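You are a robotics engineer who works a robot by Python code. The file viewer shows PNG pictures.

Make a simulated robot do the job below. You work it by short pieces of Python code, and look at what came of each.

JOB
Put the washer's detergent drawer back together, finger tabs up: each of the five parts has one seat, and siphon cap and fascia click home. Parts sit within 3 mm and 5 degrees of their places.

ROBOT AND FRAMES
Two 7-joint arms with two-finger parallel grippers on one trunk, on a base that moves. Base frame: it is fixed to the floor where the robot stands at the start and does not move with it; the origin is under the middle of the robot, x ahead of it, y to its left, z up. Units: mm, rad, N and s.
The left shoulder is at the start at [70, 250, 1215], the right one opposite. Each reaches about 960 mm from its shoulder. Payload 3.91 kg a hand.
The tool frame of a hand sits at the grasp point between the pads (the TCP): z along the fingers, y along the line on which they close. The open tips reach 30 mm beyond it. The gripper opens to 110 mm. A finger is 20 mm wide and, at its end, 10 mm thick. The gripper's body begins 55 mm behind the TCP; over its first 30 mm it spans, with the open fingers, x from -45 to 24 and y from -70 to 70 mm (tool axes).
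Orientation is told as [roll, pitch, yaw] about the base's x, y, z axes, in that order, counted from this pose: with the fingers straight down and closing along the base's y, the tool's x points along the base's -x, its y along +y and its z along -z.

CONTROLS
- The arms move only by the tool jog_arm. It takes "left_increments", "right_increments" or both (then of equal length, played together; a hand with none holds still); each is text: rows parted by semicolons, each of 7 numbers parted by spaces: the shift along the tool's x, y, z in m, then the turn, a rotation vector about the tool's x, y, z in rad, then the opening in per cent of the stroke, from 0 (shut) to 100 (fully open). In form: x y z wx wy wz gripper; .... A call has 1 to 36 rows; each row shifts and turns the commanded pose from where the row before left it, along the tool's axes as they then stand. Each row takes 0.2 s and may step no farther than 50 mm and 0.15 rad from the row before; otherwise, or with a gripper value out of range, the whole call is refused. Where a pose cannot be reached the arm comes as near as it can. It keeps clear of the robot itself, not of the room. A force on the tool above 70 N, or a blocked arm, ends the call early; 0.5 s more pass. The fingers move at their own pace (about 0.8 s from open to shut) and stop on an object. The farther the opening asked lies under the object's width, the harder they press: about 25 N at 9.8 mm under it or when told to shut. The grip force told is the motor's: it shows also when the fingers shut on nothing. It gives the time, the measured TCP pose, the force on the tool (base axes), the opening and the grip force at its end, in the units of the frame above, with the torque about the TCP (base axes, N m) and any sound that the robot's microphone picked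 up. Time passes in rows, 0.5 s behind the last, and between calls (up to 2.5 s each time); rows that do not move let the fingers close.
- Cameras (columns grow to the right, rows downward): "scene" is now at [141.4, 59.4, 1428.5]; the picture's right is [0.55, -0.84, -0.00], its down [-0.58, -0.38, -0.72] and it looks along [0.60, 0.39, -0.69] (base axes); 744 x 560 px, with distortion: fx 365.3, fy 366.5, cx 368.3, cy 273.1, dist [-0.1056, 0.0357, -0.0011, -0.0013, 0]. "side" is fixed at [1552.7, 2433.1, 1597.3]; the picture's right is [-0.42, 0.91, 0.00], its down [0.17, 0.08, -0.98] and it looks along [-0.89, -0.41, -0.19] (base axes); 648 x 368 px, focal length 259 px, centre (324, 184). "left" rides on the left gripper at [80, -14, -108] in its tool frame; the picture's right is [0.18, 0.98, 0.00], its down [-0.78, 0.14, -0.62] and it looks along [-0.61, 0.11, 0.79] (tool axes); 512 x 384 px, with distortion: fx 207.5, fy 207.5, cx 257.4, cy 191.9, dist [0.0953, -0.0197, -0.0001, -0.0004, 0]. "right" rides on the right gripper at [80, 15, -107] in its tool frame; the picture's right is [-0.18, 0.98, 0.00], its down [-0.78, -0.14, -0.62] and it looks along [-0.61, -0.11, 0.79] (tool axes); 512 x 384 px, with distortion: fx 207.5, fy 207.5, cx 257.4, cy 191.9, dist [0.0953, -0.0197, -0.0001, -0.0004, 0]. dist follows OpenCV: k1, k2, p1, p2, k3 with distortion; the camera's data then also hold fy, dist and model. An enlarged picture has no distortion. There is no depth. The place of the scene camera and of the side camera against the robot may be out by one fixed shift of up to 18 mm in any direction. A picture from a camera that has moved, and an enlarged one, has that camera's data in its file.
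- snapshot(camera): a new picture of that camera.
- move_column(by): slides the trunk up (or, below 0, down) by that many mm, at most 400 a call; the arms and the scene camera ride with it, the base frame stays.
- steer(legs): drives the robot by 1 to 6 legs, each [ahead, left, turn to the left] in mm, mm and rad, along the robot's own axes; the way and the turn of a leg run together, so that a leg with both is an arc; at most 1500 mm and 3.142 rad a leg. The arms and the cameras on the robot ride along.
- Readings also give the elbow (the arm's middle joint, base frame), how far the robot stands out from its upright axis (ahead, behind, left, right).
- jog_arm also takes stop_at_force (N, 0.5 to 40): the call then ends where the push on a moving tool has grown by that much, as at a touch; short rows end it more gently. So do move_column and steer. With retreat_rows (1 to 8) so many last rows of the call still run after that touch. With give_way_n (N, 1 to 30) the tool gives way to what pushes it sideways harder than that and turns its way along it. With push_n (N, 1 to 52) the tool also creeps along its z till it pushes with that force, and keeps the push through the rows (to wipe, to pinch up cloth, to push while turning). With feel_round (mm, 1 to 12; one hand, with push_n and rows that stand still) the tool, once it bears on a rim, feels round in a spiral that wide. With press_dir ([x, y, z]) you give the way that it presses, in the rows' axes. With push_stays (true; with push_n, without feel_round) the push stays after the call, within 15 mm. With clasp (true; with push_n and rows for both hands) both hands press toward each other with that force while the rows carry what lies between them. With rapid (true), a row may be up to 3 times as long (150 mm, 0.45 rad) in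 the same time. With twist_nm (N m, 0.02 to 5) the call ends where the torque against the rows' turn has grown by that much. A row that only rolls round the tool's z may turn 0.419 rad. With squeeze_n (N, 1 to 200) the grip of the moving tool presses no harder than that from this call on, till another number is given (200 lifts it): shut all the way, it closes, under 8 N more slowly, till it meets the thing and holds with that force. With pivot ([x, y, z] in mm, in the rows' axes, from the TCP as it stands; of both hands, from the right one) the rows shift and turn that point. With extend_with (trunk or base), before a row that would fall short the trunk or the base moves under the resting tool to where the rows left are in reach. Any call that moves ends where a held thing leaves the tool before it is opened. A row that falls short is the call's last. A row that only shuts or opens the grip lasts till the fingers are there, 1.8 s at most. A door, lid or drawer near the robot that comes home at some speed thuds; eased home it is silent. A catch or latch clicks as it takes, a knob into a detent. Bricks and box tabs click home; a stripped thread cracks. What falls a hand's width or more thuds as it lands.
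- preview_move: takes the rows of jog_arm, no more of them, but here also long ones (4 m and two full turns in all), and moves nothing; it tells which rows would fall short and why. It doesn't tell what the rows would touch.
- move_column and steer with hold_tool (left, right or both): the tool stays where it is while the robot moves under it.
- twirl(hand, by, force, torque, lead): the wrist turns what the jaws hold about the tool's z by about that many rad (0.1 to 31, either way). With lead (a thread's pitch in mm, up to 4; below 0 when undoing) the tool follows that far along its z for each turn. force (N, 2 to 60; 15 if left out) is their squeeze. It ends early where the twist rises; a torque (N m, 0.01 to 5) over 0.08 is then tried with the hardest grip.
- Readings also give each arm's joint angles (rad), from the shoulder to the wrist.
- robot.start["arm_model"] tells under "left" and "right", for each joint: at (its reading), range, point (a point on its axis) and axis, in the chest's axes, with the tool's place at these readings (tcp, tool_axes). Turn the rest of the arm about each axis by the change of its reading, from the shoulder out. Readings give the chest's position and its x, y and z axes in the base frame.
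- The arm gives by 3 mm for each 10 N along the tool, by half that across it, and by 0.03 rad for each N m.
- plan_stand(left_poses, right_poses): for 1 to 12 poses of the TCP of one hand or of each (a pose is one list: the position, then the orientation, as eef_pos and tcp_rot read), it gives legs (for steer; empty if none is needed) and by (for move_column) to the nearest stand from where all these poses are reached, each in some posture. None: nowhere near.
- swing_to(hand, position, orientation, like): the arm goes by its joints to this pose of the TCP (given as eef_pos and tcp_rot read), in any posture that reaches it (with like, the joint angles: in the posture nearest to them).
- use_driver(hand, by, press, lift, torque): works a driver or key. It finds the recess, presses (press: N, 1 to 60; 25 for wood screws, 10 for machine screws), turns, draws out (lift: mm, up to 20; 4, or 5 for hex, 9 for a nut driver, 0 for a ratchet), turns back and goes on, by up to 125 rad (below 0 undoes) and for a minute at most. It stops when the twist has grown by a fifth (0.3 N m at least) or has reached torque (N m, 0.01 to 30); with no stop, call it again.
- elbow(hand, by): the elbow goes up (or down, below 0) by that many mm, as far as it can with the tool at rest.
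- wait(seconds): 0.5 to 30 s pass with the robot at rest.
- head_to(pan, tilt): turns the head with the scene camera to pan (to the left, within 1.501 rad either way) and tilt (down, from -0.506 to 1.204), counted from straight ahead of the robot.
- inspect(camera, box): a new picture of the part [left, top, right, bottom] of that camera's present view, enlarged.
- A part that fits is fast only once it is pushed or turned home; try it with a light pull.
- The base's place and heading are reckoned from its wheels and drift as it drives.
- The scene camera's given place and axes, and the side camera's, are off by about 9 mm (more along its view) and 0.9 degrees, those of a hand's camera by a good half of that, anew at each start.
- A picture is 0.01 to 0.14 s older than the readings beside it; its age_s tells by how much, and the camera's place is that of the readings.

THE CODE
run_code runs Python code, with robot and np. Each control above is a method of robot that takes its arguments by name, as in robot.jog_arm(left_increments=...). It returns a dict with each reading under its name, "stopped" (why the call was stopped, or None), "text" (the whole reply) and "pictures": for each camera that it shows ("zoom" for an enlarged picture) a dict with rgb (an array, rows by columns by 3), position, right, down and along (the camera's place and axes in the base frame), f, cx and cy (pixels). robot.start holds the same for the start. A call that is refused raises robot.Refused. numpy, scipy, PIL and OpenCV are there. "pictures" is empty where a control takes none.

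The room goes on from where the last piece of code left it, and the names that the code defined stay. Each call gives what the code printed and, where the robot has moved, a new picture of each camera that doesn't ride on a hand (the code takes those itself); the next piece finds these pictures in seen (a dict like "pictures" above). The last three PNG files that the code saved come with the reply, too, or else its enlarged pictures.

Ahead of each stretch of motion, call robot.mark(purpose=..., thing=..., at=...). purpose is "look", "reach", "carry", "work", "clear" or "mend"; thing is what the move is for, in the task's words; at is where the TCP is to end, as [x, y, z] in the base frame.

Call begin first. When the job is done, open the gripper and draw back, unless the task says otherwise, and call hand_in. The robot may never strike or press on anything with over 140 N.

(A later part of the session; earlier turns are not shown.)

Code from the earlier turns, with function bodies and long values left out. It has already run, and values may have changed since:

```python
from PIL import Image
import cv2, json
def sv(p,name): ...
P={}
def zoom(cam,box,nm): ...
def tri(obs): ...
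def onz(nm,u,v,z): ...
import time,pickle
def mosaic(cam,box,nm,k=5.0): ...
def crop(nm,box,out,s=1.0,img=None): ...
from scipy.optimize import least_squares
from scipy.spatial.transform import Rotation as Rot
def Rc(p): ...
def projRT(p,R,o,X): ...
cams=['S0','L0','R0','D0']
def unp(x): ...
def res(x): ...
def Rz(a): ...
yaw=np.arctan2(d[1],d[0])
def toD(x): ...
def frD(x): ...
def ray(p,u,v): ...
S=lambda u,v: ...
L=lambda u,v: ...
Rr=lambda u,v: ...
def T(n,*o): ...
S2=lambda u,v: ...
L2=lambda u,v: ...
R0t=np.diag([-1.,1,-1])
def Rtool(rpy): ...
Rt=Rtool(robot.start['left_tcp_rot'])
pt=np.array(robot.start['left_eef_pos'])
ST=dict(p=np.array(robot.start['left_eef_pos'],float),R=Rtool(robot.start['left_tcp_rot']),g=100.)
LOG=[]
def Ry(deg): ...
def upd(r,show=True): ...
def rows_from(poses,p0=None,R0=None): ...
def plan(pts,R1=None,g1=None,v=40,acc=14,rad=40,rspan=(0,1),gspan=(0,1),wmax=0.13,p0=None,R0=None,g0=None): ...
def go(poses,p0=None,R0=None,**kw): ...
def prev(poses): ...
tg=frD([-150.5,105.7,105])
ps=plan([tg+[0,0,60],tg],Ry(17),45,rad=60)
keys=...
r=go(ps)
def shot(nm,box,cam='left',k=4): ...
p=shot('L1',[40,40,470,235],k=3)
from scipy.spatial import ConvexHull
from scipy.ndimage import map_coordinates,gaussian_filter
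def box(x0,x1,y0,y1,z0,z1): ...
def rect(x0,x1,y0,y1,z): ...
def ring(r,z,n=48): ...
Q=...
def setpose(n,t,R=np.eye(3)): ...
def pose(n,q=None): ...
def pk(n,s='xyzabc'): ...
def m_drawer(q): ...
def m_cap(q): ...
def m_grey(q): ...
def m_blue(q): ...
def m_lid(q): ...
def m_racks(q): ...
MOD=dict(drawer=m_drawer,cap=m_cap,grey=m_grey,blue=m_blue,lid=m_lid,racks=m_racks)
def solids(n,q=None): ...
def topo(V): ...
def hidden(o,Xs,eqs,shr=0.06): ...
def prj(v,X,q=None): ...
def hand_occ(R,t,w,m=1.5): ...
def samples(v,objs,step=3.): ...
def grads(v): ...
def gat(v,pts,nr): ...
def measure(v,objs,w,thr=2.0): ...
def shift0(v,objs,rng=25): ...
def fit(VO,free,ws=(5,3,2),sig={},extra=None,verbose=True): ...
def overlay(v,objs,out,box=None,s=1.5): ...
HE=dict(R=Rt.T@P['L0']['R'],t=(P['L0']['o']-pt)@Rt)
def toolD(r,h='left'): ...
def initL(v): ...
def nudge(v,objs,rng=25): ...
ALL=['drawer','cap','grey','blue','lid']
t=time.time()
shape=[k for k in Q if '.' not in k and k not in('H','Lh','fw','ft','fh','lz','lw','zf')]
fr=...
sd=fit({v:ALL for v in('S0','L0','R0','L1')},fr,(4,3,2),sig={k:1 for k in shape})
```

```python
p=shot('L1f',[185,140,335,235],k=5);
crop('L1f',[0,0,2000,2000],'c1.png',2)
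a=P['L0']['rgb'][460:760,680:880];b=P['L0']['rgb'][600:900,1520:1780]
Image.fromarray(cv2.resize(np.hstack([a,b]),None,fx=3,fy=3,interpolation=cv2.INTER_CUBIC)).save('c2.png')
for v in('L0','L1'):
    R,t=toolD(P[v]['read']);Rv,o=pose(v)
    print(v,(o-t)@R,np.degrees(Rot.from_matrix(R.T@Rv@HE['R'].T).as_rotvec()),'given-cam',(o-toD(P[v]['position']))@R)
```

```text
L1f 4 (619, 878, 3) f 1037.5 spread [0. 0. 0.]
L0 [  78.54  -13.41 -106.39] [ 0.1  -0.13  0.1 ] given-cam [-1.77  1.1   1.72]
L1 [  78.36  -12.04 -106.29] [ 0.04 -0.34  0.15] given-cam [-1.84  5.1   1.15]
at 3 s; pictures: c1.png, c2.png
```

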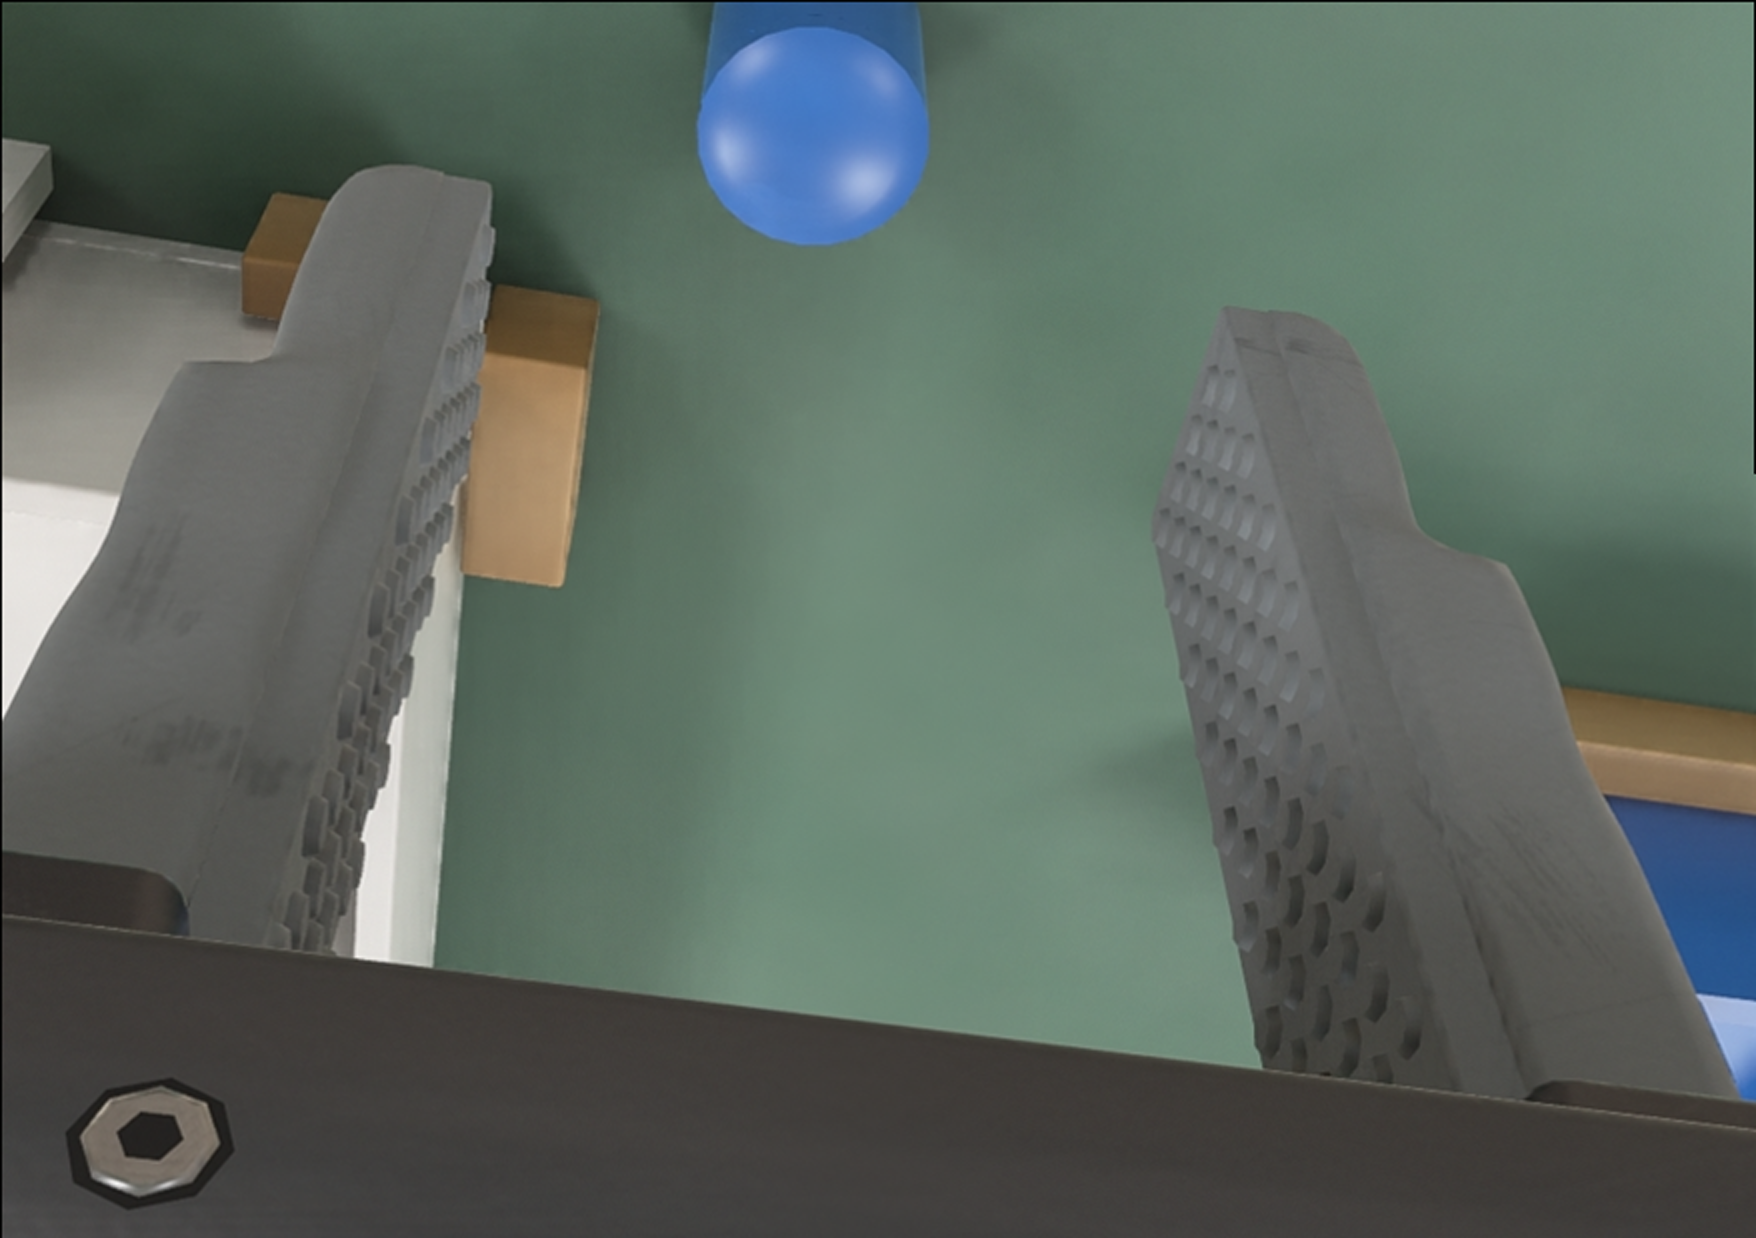

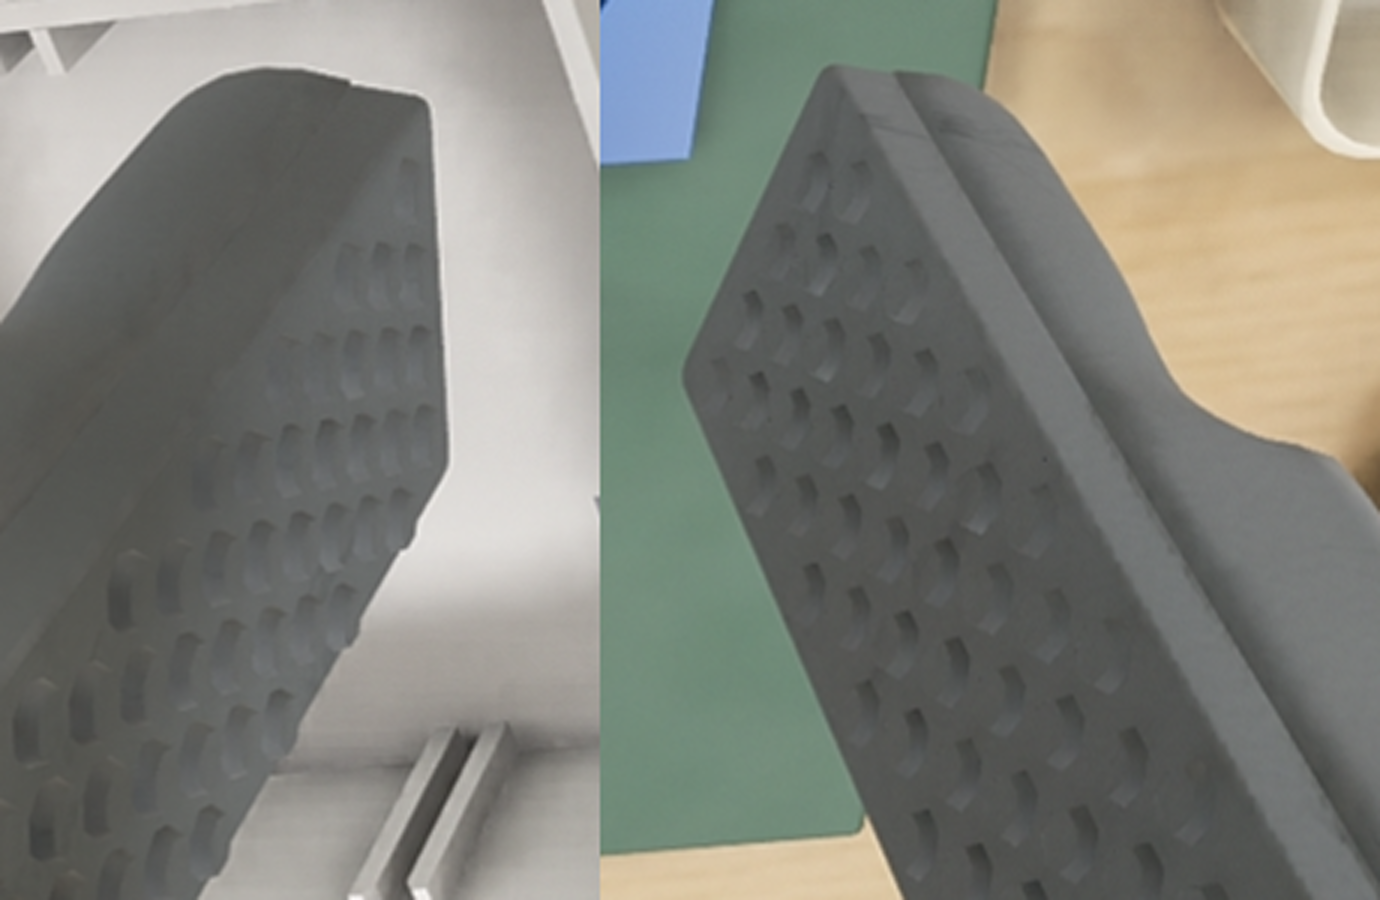

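```python
def u2(u,v,s,o=(0,0)): return (o[0]+(u+.5)/s-.5,o[1]+(v+.5)/s-.5)
FO=[('L1f',u2(493,183,2),1,-1,51.4),('L1f',u2(1223,305,2),1,1,51.4),('L1f',u2(1151,528,2),-1,1,51.4),
('L0',u2(431,97,3,(680,460)),1,-1,110.2),('L0',u2(450,468,3,(680,460)),-1,-1,110.2),('L0',u2(226,63,3,(1520,600)),1,1,110.2),('L0',u2(80,376,3,(1520,600)),-1,1,110.2)]
Rhe=Rot.from_matrix([toolD(P[v]['read'])[0].T@pose(v)[0] for v in('L0','L1')]).mean().as_matrix()
def rf(x):
    R=Rot.from_rotvec(x[3:6]).as_matrix()@Rhe;r=[]
    for v,uv,sx,sy,w in FO: r+=list(projRT(P[v],R,x[:3],[sx*x[6],sy*(w/2+x[7]),30])[0]-uv)
    return np.r_[r,x[3:6]/0.002]
s=least_squares(rf,[80,-14,-108,0,0,0,10,1]);print(s.x,s.x[3:6]*1000,s.fun)
HE=dict(R=Rot.from_rotvec(s.x[3:6]).as_matrix()@Rhe,t=s.x[:3])
def toolV(v):
    Rv,o=pose(v);R=Rv@HE['R'].T;return R,o-R@HE['t']
def rpyD(R): return Rot.from_matrix(R@R0t.T).as_euler('xyz',degrees=True)
for v in('L0','L1'):
    R,t=toolV(v);R2,t2=toolD(P[v]['read']);print(v,t,rpyD(R),'read',t2,rpyD(R2))
```

```text
[  76.65  -13.72 -104.51   -0.      0.     -0.      9.82    0.78] [-0.1   0.15 -0.06] [-0.2   0.08  0.18  0.05 -0.16 -1.67 -0.13 -0.05  0.28  0.41  0.32  0.12
 -0.3   1.04 -0.05  0.08 -0.03]
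L0 [-163.23  211.06  327.26] [  0.02   0.1  -16.94] read [-161.32  210.2   325.52] [  0.06   0.   -16.96]
L1 [-154.21  107.41  108.36] [-0.03  0.06 -0.31] read [-152.72  105.71  106.42] [-0.06  0.17 -0.28]
at 3 s; pictures: none, as the robot has not moved
```

```python
CUR=dict(zip('Rt',toolV('L1')))
OFF=np.array([-1.7,1.3,1.85])   # vision minus reading
def mark(pu,th,t): robot.mark(purpose=pu,thing=th,at=[round(float(x),1) for x in frD(np.array(t)-OFF)])
def mv(pts,R1=None,g1=None,tail=(),kw={},**k):
    ps=plan(pts,R1,g1,p0=CUR['t'],R0=CUR['R'],**k)
    ps+=[(ps[-1][0],ps[-1][1],g) for g in tail]
    return run(ps,**kw)
def run(ps,**kw):
    r=robot.jog_arm(left_increments=rows_from(ps,CUR['t'],CUR['R']),**kw);ST['g']=ps[-1][2];upd(r,False)
    R,t=toolD(r);t=t+OFF
    CUR['t'],CUR['R']=np.array(ps[-1][0]),ps[-1][1]
    print(len(ps),'rows t',r['time_s'],'stop',r['stopped'],'| cmd',CUR['t'],rpyD(CUR['R']),'read',t,rpyD(R),'| F',np.array(r['left_force'])@Rz(yaw),'M',np.array(r['left_moment'])@Rz(yaw),'w',r['left_gripper_width'],r['left_gripper_force'])
    print('   ',[l for l in r['text'].split('\n') if l.split(':')[0] not in robot.start],r['left_joint angles'])
    if r['stopped'] or 'push_n' in kw: CUR['t']=np.r_[CUR['t'][:2],t[2]]
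    return r
c=pose('cap')[1]
r=mv([[c[0],c[1],75],[c[0],c[1],41]],Ry(0),tail=[0],v=22,acc=9,rad=25)
p=shot('L2',[40,40,470,235],k=3);sv(p,'c1.png')
```

```text
7 rows t 5.3 stop None | cmd [-149.27  105.42   41.  ] [ 0.  0. -0.] read [-148.2   103.74   41.17] [-0.06 -0.06  0.23] | F [-0.48  0.15 -0.3 ] M [-0.02  0.02  0.03] w 21.1 24.9
    ["left joints allow a turn about the tool's z of: [4.014, -1.92]"] [-0.609, 1.993, 0.126, 2.192, 1.564, -0.949, 1.084]
L2 6 (656, 1312, 3) f 622.5 spread [0. 0. 0.]
at 5 s; pictures: scene, side, c1.png
```

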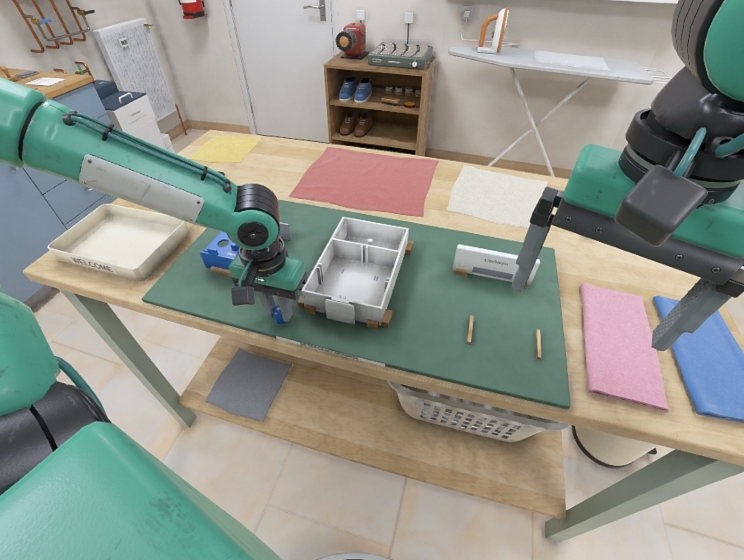

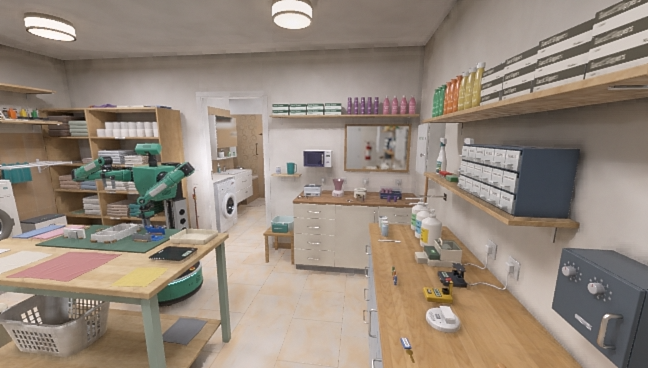

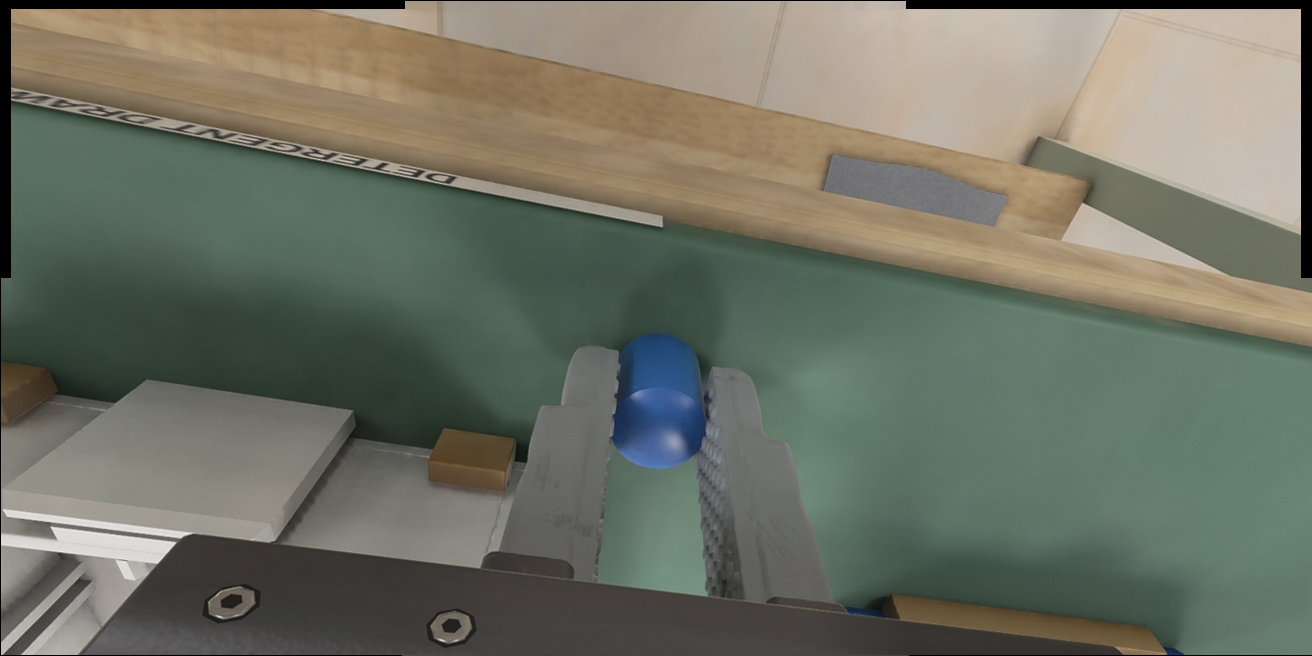

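```python
HELD={}
def hold(n):
    R,t=pose(n);HELD[n]=(CUR['R'].T@R,(t-CUR['t'])@CUR['R'])
def carry_pose(n):
    Rr_,tr=HELD[n];setpose(n,CUR['t']+CUR['R']@tr,CUR['R']@Rr_)
def hand_occ(R,t,w,m=1.0):
    B=[box(-45,24,-72,72,-85,-53),box(-55,45,-65,65,-260,-85)]
    for s in(1,-1): B+=[box(-10-m,10+m,s*(w/2+0.3),s*(w/2+12+m),0,30+m),box(-11-m,11+m,s*(w/2+.3),s*(w/2+17+m),-55,8)]
    return [b@R.T+t for b in B]
def initL(v):
    R,t=CUR['R'],CUR['t'];setpose(v,t+R@HE['t'],R@HE['R']);P[v]['occ']=hand_occ(R,t,P[v]['read']['left_gripper_width'])
def locate(v,objs,held=None,rng=20,hs='xyzabc'):
    initL(v)
    if held: carry_pose(held)
    print('shift',nudge(v,objs,rng));fit({v:objs},pk(v),(7,4,2))
    R,t=toolV(v);print(v,'tool',t,rpyD(R),'cmd',CUR['t'],rpyD(CUR['R']),'vis-read',t-toolD(P[v]['read'])[1])
    P[v]['occ']=hand_occ(R,t,P[v]['read']['left_gripper_width']);P[v]['cmd']=dict(CUR);CUR['R'],CUR['t']=R,t
    if held:
        carry_pose(held);sd=fit({v:[held]},pk(held,hs),(8,4,2),sig={k:1.5 for k in pk(held)});rep(held,sd)
def rep(n,sd={}):
    R,t=pose(n);print(n,t,Rot.from_matrix(R).as_euler('xyz',degrees=True),'in tool',(t-CUR['t'])@CUR['R'],'sd',np.array([sd.get(k,0) for k in pk(n)]))
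hold('cap')
mark('carry','siphon cap',[74.2,0,48])
c=CUR['t']
r=mv([[c[0],c[1],125],[74.2,0,125],[74.2,0,87]],v=42,acc=12,rad=[40,35])
p=shot('L3',[40,30,470,235],k=3)
locate('L3',['drawer'],'cap',hs='xyzab');overlay('L3',['drawer','cap'],'c1.png')
```

```text
12 rows t 8.2 stop None | cmd [74.2  0.  87. ] [ 0.  0. -0.] read [74.56 -1.13 89.17] [-0.06 -0.06  0.12] | F [-0.35 -0.1   0.4 ] M [-0.03 -0.    0.02] w 21.1 24.6
    ["left joints allow a turn about the tool's z of: [3.665, -2.269]"] [-1.058, 2.447, 0.579, 1.464, 2.098, -1.026, 0.723]
L3 6 (672, 1312, 3) f 622.5 spread [0. 0. 0.]
shift [-2. -5.]
[('L3', 'drawer', 495, 0.12)]
L3 tool [74.39  0.53 88.92] [ 0.01 -0.08  0.18] cmd [74.2  0.  87. ] [ 0.  0. -0.] vis-read [-1.87  2.96  1.61]
[('L3', 'cap', 67, 0.1)]
cap [73.96  0.06 48.84] [-0.65  0.29  0.17] in tool [ 0.48 -0.47 40.08] sd [0.17 0.11 0.31 0.51 0.42 0.  ]
at 8 s; pictures: scene, side, c1.png
```

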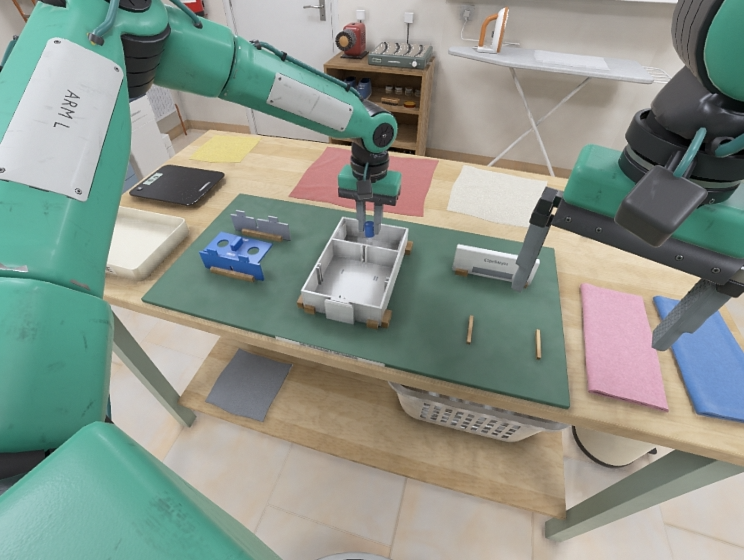

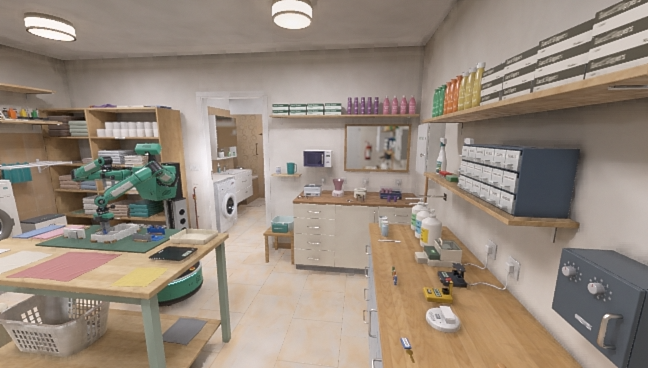

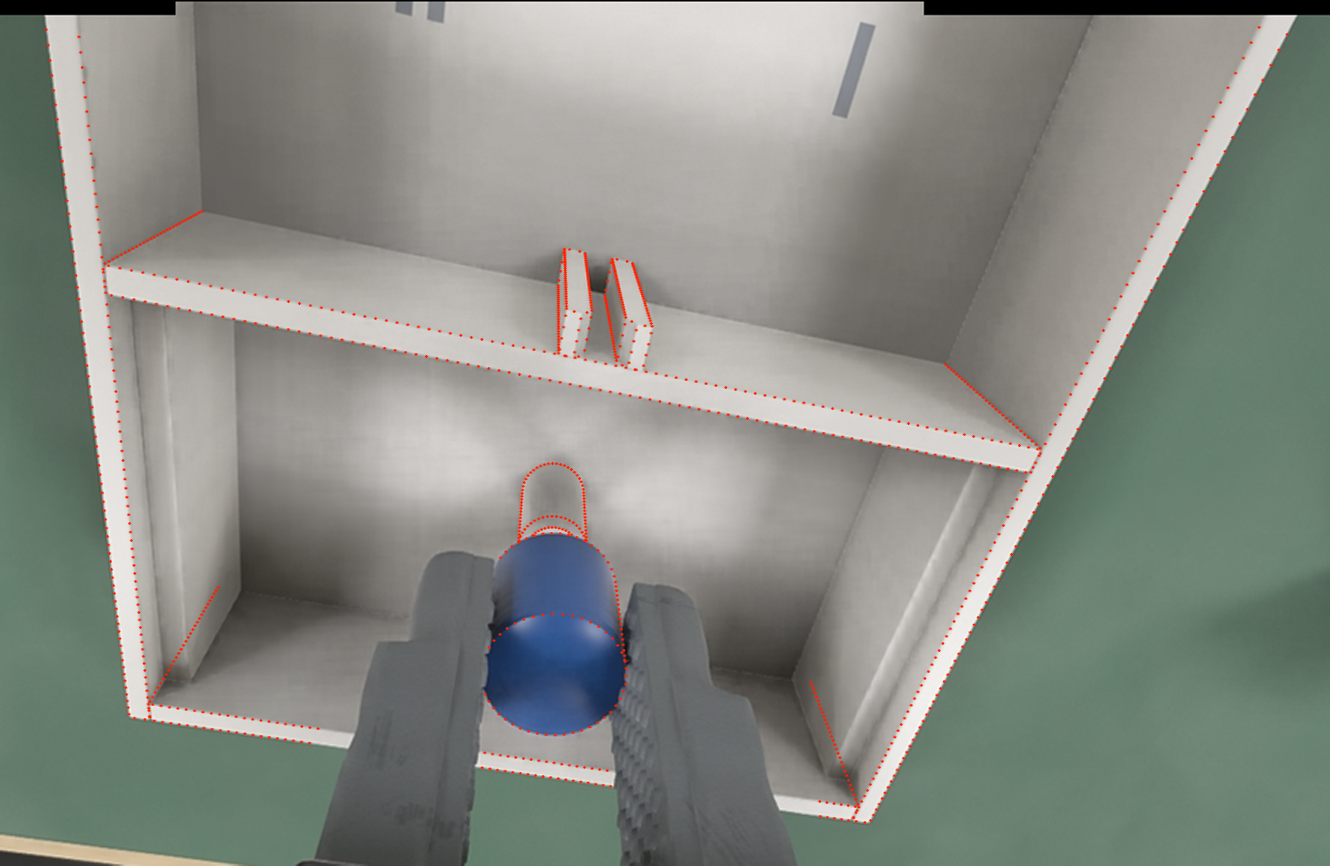

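```python
OFF=np.array([-1.9,2.3,1.7]);hold('cap')
def down(steps,dxy=(0,0),R1=None,g=None,**kw):
    t=CUR['t']+[dxy[0],dxy[1],0];R=CUR['R'] if R1 is None else R1
    return run([(t-[0,0,z],R,ST['g'] if g is None else g) for z in np.cumsum(steps)],**kw)
mark('work','siphon cap',[74.5,0.5,47])
r=down([5]*6+[3,3]+[2]*8,(0.15,0),stop_at_force=20)
p=shot('L4',[40,30,470,235],k=3)
locate('L4',['drawer'],'cap',hs='xyzab');overlay('L4',['drawer','cap'],'c1.png')
```

```text
16 rows t 11.8 stop stopped in row 16 (left hand): the force on the tool changed by as much as was asked; the commanded pose now lies on the row's line, as far along as the tool got | cmd [74.54  0.53 36.92] [ 0.01 -0.08  0.18] read [74.56 -0.51 49.12] [ 0.06 -0.17  0.23] | F [-1.13 -0.28  3.3 ] M [ 0.03 -0.02 -0.01] w 21.0 25.4
    ["left joints allow a turn about the tool's z of: [3.665, -2.269]", 'heard: snap', "stopped in row 16 (left hand): the force on the tool changed by as much as was asked; the commanded pose now lies on the row's line, as far along as the tool got"] [-1.129, 2.459, 0.576, 1.445, 2.079, -0.965, 0.73]
L4 6 (672, 1312, 3) f 622.5 spread [0. 0. 0.]
shift [ 1. -1.]
[('L4', 'drawer', 382, 0.18)]
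L4 tool [74.38  0.18 49.7 ] [ 0.1  -0.11  0.18] cmd [74.54  0.53 49.12] [ 0.01 -0.08  0.18] vis-read [-2.08  2.99  2.28]
[('L4', 'cap', 66, 0.09)]
cap [73.9   0.05  9.69] [0.17 0.49 0.18] in tool [ 0.56 -0.21 40.01] sd [0.18 0.12 0.31 0.48 0.36 0.  ]
at 12 s; pictures: scene, side, c1.png
```

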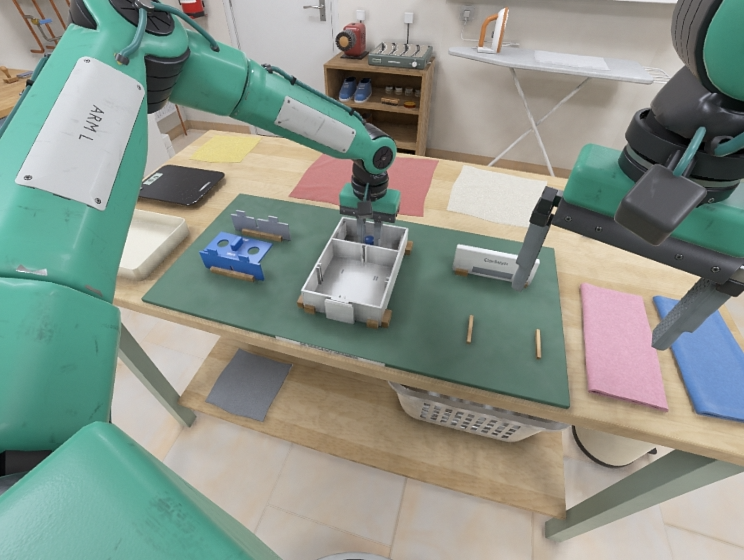

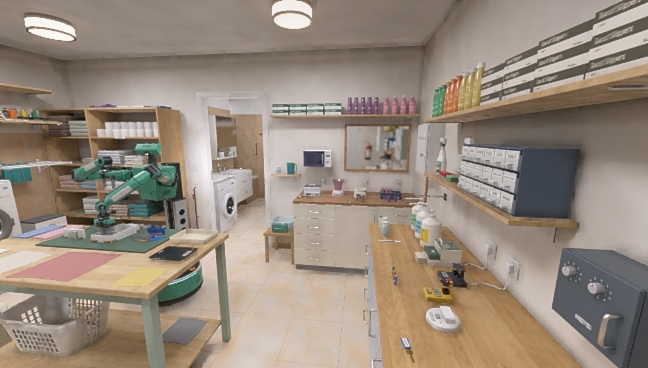

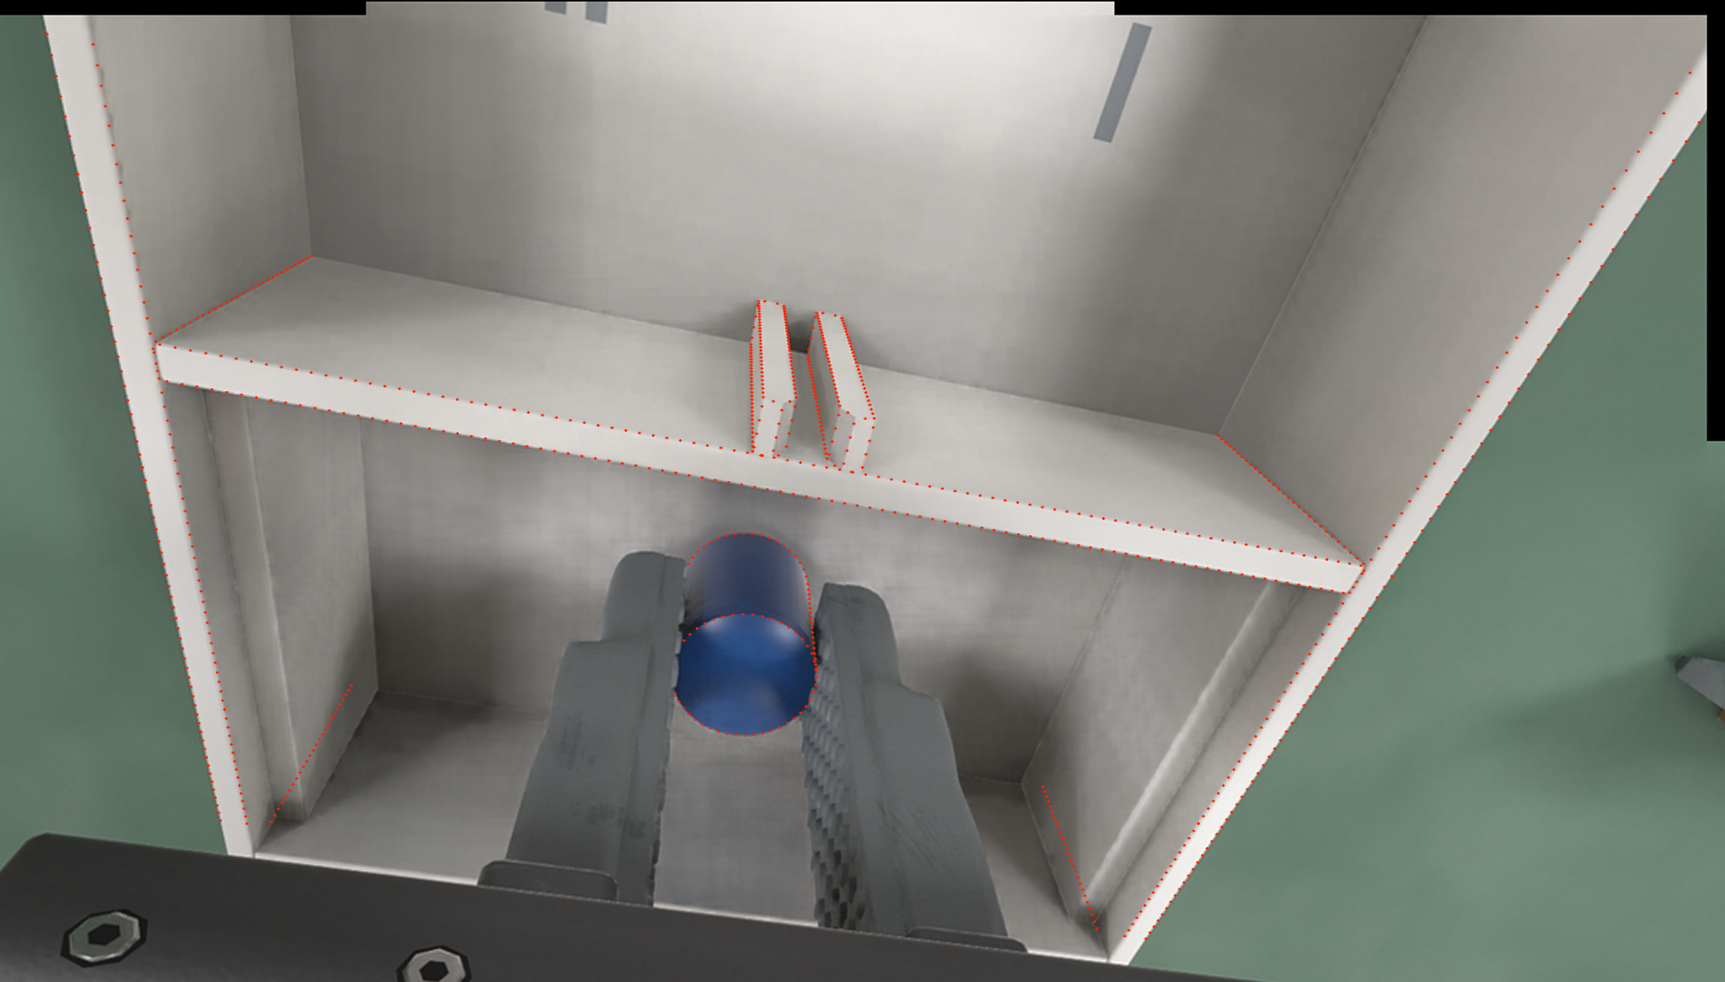

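```python
mark('work','siphon cap',CUR['t']+[0,0,2])
r=down([-1,-1.2,0,0,0])
```

```text
5 rows t 12.9 stop None | cmd [74.38  0.18 51.9 ] [ 0.1  -0.11  0.18] read [75.17  0.46 49.42] [-0.06 -0.17  0.23] | F [ 0.62 -0.71 -3.3 ] M [-0.04 -0.03  0.02] w 21.0 25.1
    ['left_mean force: [1.16, -1.1, -2.55]', 'right_mean force: [-0.33, 0.16, 0.32]', "left joints allow a turn about the tool's z of: [3.665, -2.269]"] [-1.126, 2.456, 0.574, 1.45, 2.077, -0.963, 0.731]
at 13 s; pictures: scene, side
```

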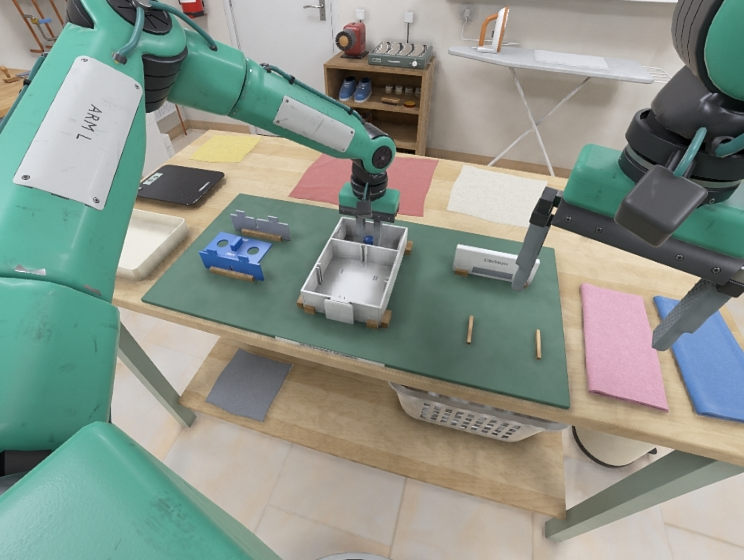

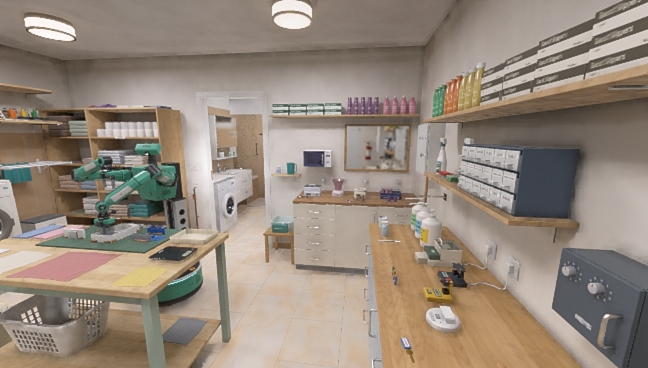

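```python
CUR['t']=np.array([74.5,0.5,51.2])
mark('clear','siphon cap',CUR['t'])
r=run([(CUR['t'],CUR['R'],36)])
l=pose('lid')[1];ly=np.degrees(Q['lid.c']/100)
mark('reach','MAX lid',[l[0],l[1],40])
r=mv([[74.5,0.5,135],[l[0],l[1],135],[l[0],l[1],40]],Ry(ly),v=42,acc=12,rad=[45,45],rspan=(.2,.8),tail=[0])
p=shot('L5',[40,30,470,235],k=3)
locate('L5',['blue','lid']);overlay('L5',['blue','lid','grey'],'c1.png')
```

```text
1 rows t 13.5 stop None | cmd [74.5  0.5 51.2] [ 0.1  -0.11  0.18] read [75.01  0.61 50.82] [-0.17 -0.06  0.23] | F [ 0.31 -1.04 -0.4 ] M [ 0.    0.   -0.04] w 40.1 0.1
    ['left_mean force: [0.98, -0.52, -1.02]', 'right_mean force: [-0.14, -0.07, 0.15]', "left joints allow a turn about the tool's z of: [3.665, -2.269]"] [-1.124, 2.456, 0.576, 1.45, 2.079, -0.965, 0.73]
15 rows t 17.2 stop None | cmd [  3.78 282.51  40.  ] [ 0.    0.   -2.42] read [  2.73 281.14  37.52] [-0.17  0.17 -2.12] | F [0.08 0.6  0.3 ] M [ 0.06 -0.02 -0.01] w 11.0 25.2
    ["left joints allow a turn about the tool's z of: [3.316, -3.142]"] [-0.791, 1.876, 0.307, 1.531, 1.838, -1.084, 0.316]
L5 6 (672, 1312, 3) f 622.5 spread [0. 0. 0.]
shift [-2. 10.]
[('L5', 'blue', 109, 0.41), ('L5', 'lid', 179, 0.18)]
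L5 tool [  2.11 282.38  38.32] [ 0.33  0.32 -2.25] cmd [  3.78 282.51  40.  ] [ 0.    0.   -2.42] vis-read [-2.52  3.54  2.51]
at 17 s; pictures: scene, side, c1.png
```

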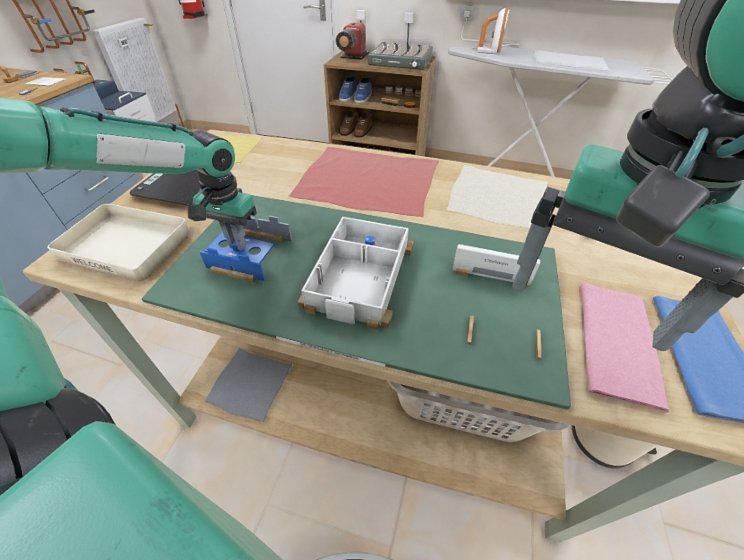

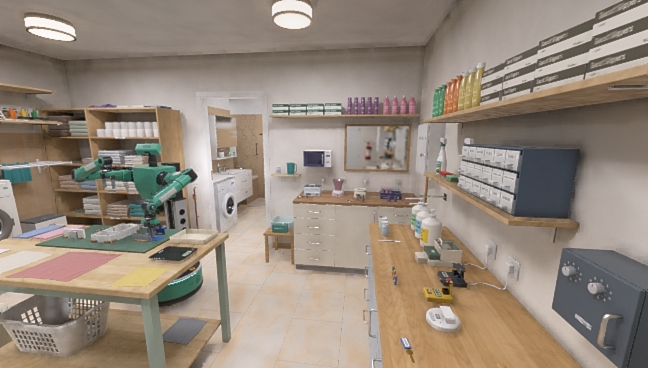

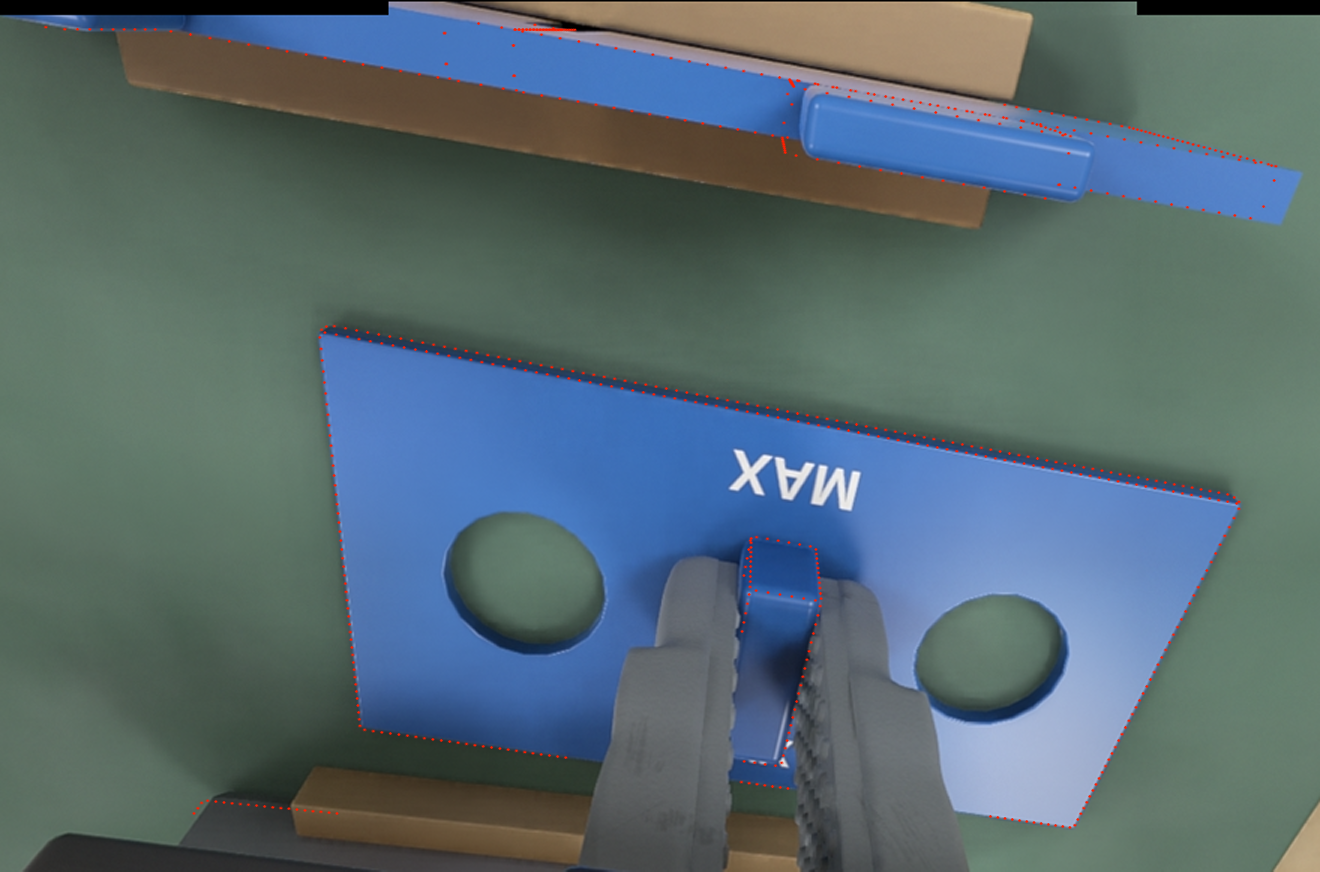

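```python
hold('lid');print(HELD['lid'][1])
CUR['t']=np.array([2.6,281.3,38.3]);CUR['R']=Ry(-2.2)
mark('carry','MAX lid',[72.5,0,76])
c=CUR['t']
r=mv([[c[0],c[1],140],[72.0,0,140],[72.0,0,95]],Ry(0),v=40,acc=11,rad=[35,35],rspan=(.25,.85))
p=shot('L6',[40,30,470,235],k=3)
locate('L6',['drawer'],'lid');overlay('L6',['drawer','lid'],'c1.png')
```

```text
[-1.86 -0.01 36.31]
14 rows t 20.4 stop None | cmd [72.  0. 95.] [0. 0. 0.] read [72.21  2.41 95.92] [-0.11  0.29 -0.23] | F [-0.65  0.62  0.2 ] M [ 0.   -0.02  0.  ] w 10.9 24.7
    ["left joints allow a turn about the tool's z of: [3.665, -2.269]"] [-1.042, 2.438, 0.579, 1.475, 2.101, -1.044, 0.712]
L6 6 (672, 1312, 3) f 622.5 spread [0. 0. 0.]
shift [-10.   1.]
[('L6', 'drawer', 298, 0.18)]
L6 tool [71.43  1.96 95.4 ] [-0.07  0.49 -0.49] cmd [72.  0. 95.] [0. 0. 0.] vis-read [-2.67  1.85  1.19]
[('L6', 'lid', 185, 0.24)]
lid [72.94  1.81 59.03] [-0.26  0.36 -0.63] in tool [-1.82 -0.1  36.35] sd [0.04 0.04 0.06 0.13 0.18 0.09]
at 20 s; pictures: scene, side, c1.png
```

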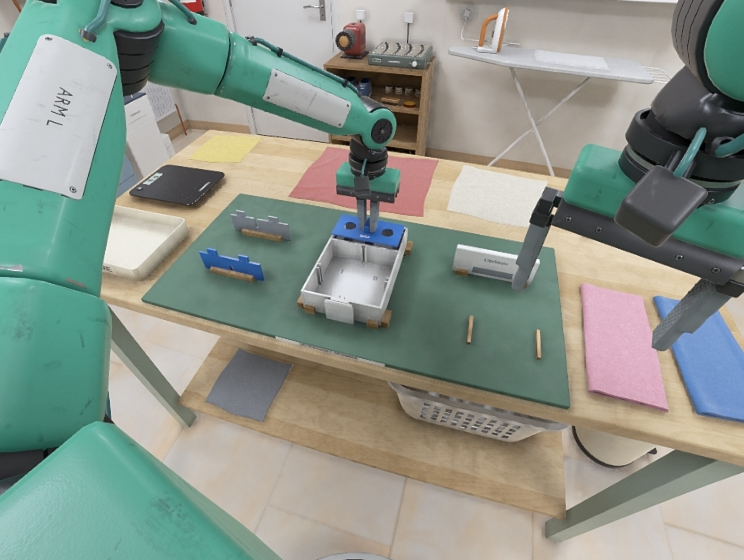

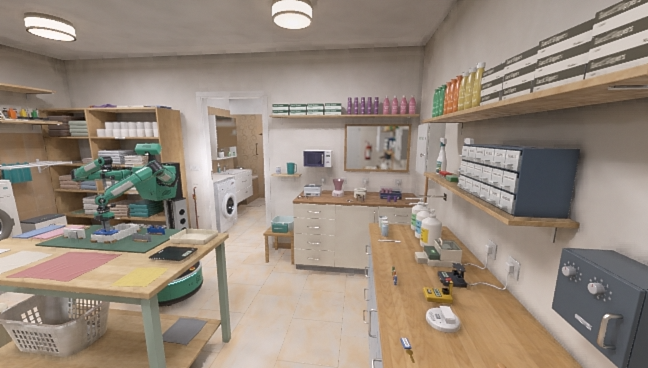

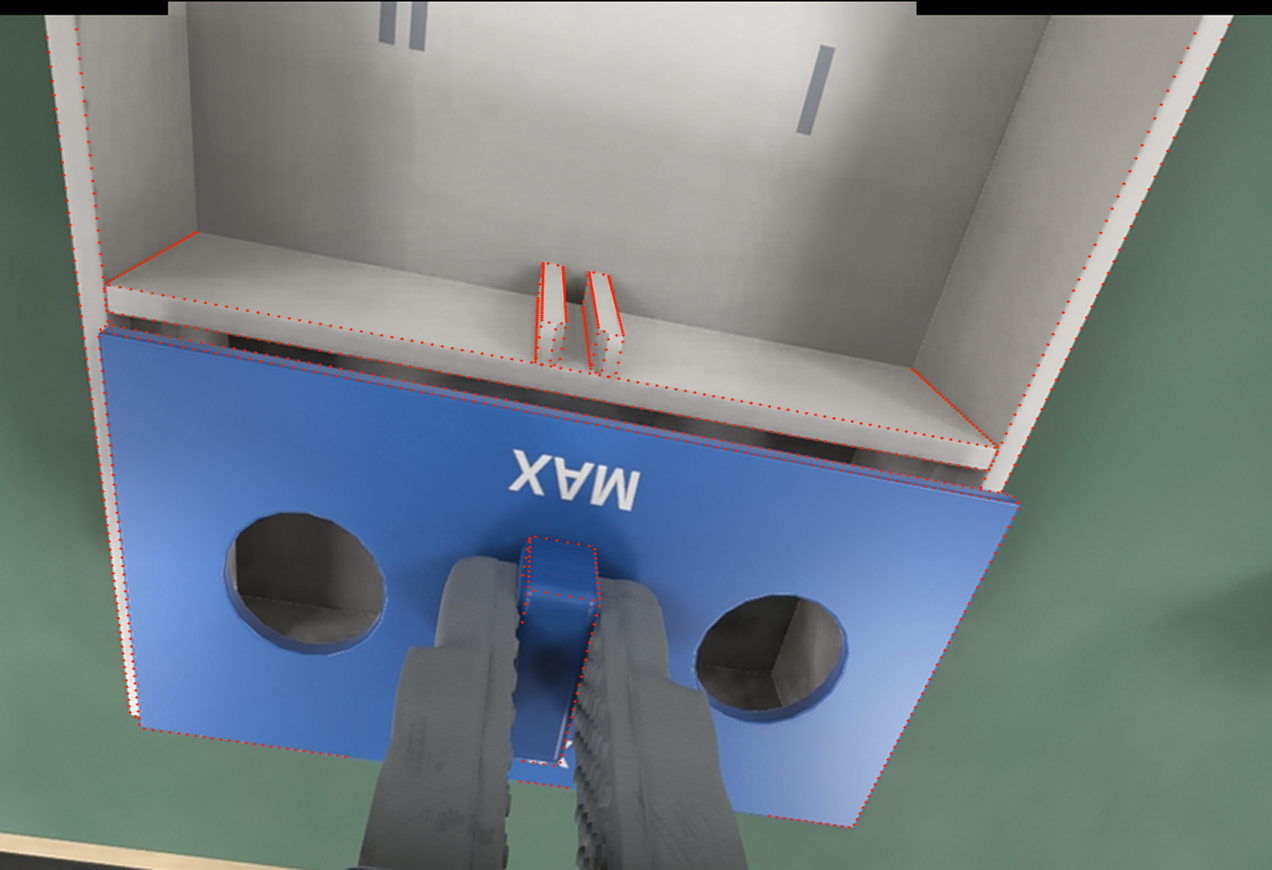

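```python
def aux(k,objs=['drawer'],sbox=[285,190,425,335],rbox=[385,35,512,205]):
    vs=[]
    for pre,cam,bx in(('S','scene',sbox),('R','right',rbox)):
        if bx is None: continue
        v=pre+str(k);p=shot(v,bx,cam,5);p0=P[pre+'0'];R,o=pose(pre+'0');A=Rz(yaw).T
        setpose(v,o+A@(p['position']-p0['position']),A@Rc(p)@Rc(p0).T@A.T@R)
        p['occ']=hand_occ(CUR['R'],CUR['t'],ST['r']['left_gripper_width'])+P['R0']['occ']
        print(v,nudge(v,objs,15));fit({v:objs},pk(v),(4,2));vs.append(v)
    return vs
vs=aux(6)+['L6']
sd=fit({v:['drawer','lid'] for v in vs},sum([pk(v) for v in vs],[])+pk('lid')+['la','lb','lt','ta','tb','tz'],(3,2));rep('lid',sd)
print({k:round(Q[k],2) for k in['la','lb','lt']},toolV('L6')[1],rpyD(toolV('L6')[0]))
overlay('S6',['drawer','lid'],'c1.png');overlay('R6',['drawer','lid'],'c2.png')
```

```text
S6 4 (940, 1108, 3) f 1826.5 spread [0. 0. 0.]
S6 [-1. -1.]
[('S6', 'drawer', 1001, 0.13)]
R6 6 (896, 720, 3) f 1037.5 spread [0. 0. 0.]
R6 [1. 0.]
[('R6', 'drawer', 866, 0.16)]
[('S6', 'drawer', 1002, 0.13), ('S6', 'lid', 215, 0.13), ('R6', 'drawer', 870, 0.17), ('R6', 'lid', 172, 0.14), ('L6', 'drawer', 299, 0.18), ('L6', 'lid', 182, 0.21)]
lid [73.03  1.69 59.06] [ 0.07  0.22 -0.53] in tool [-1.91 -0.21 36.33] sd [0.07 0.04 0.09 0.09 0.17 0.08]
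{'la': 34.4, 'lb': 68.69, 'lt': 3.45} [71.32  1.87 95.53] [ 0.04  0.38 -0.46]
at 20 s; pictures: c1.png, c2.png
```

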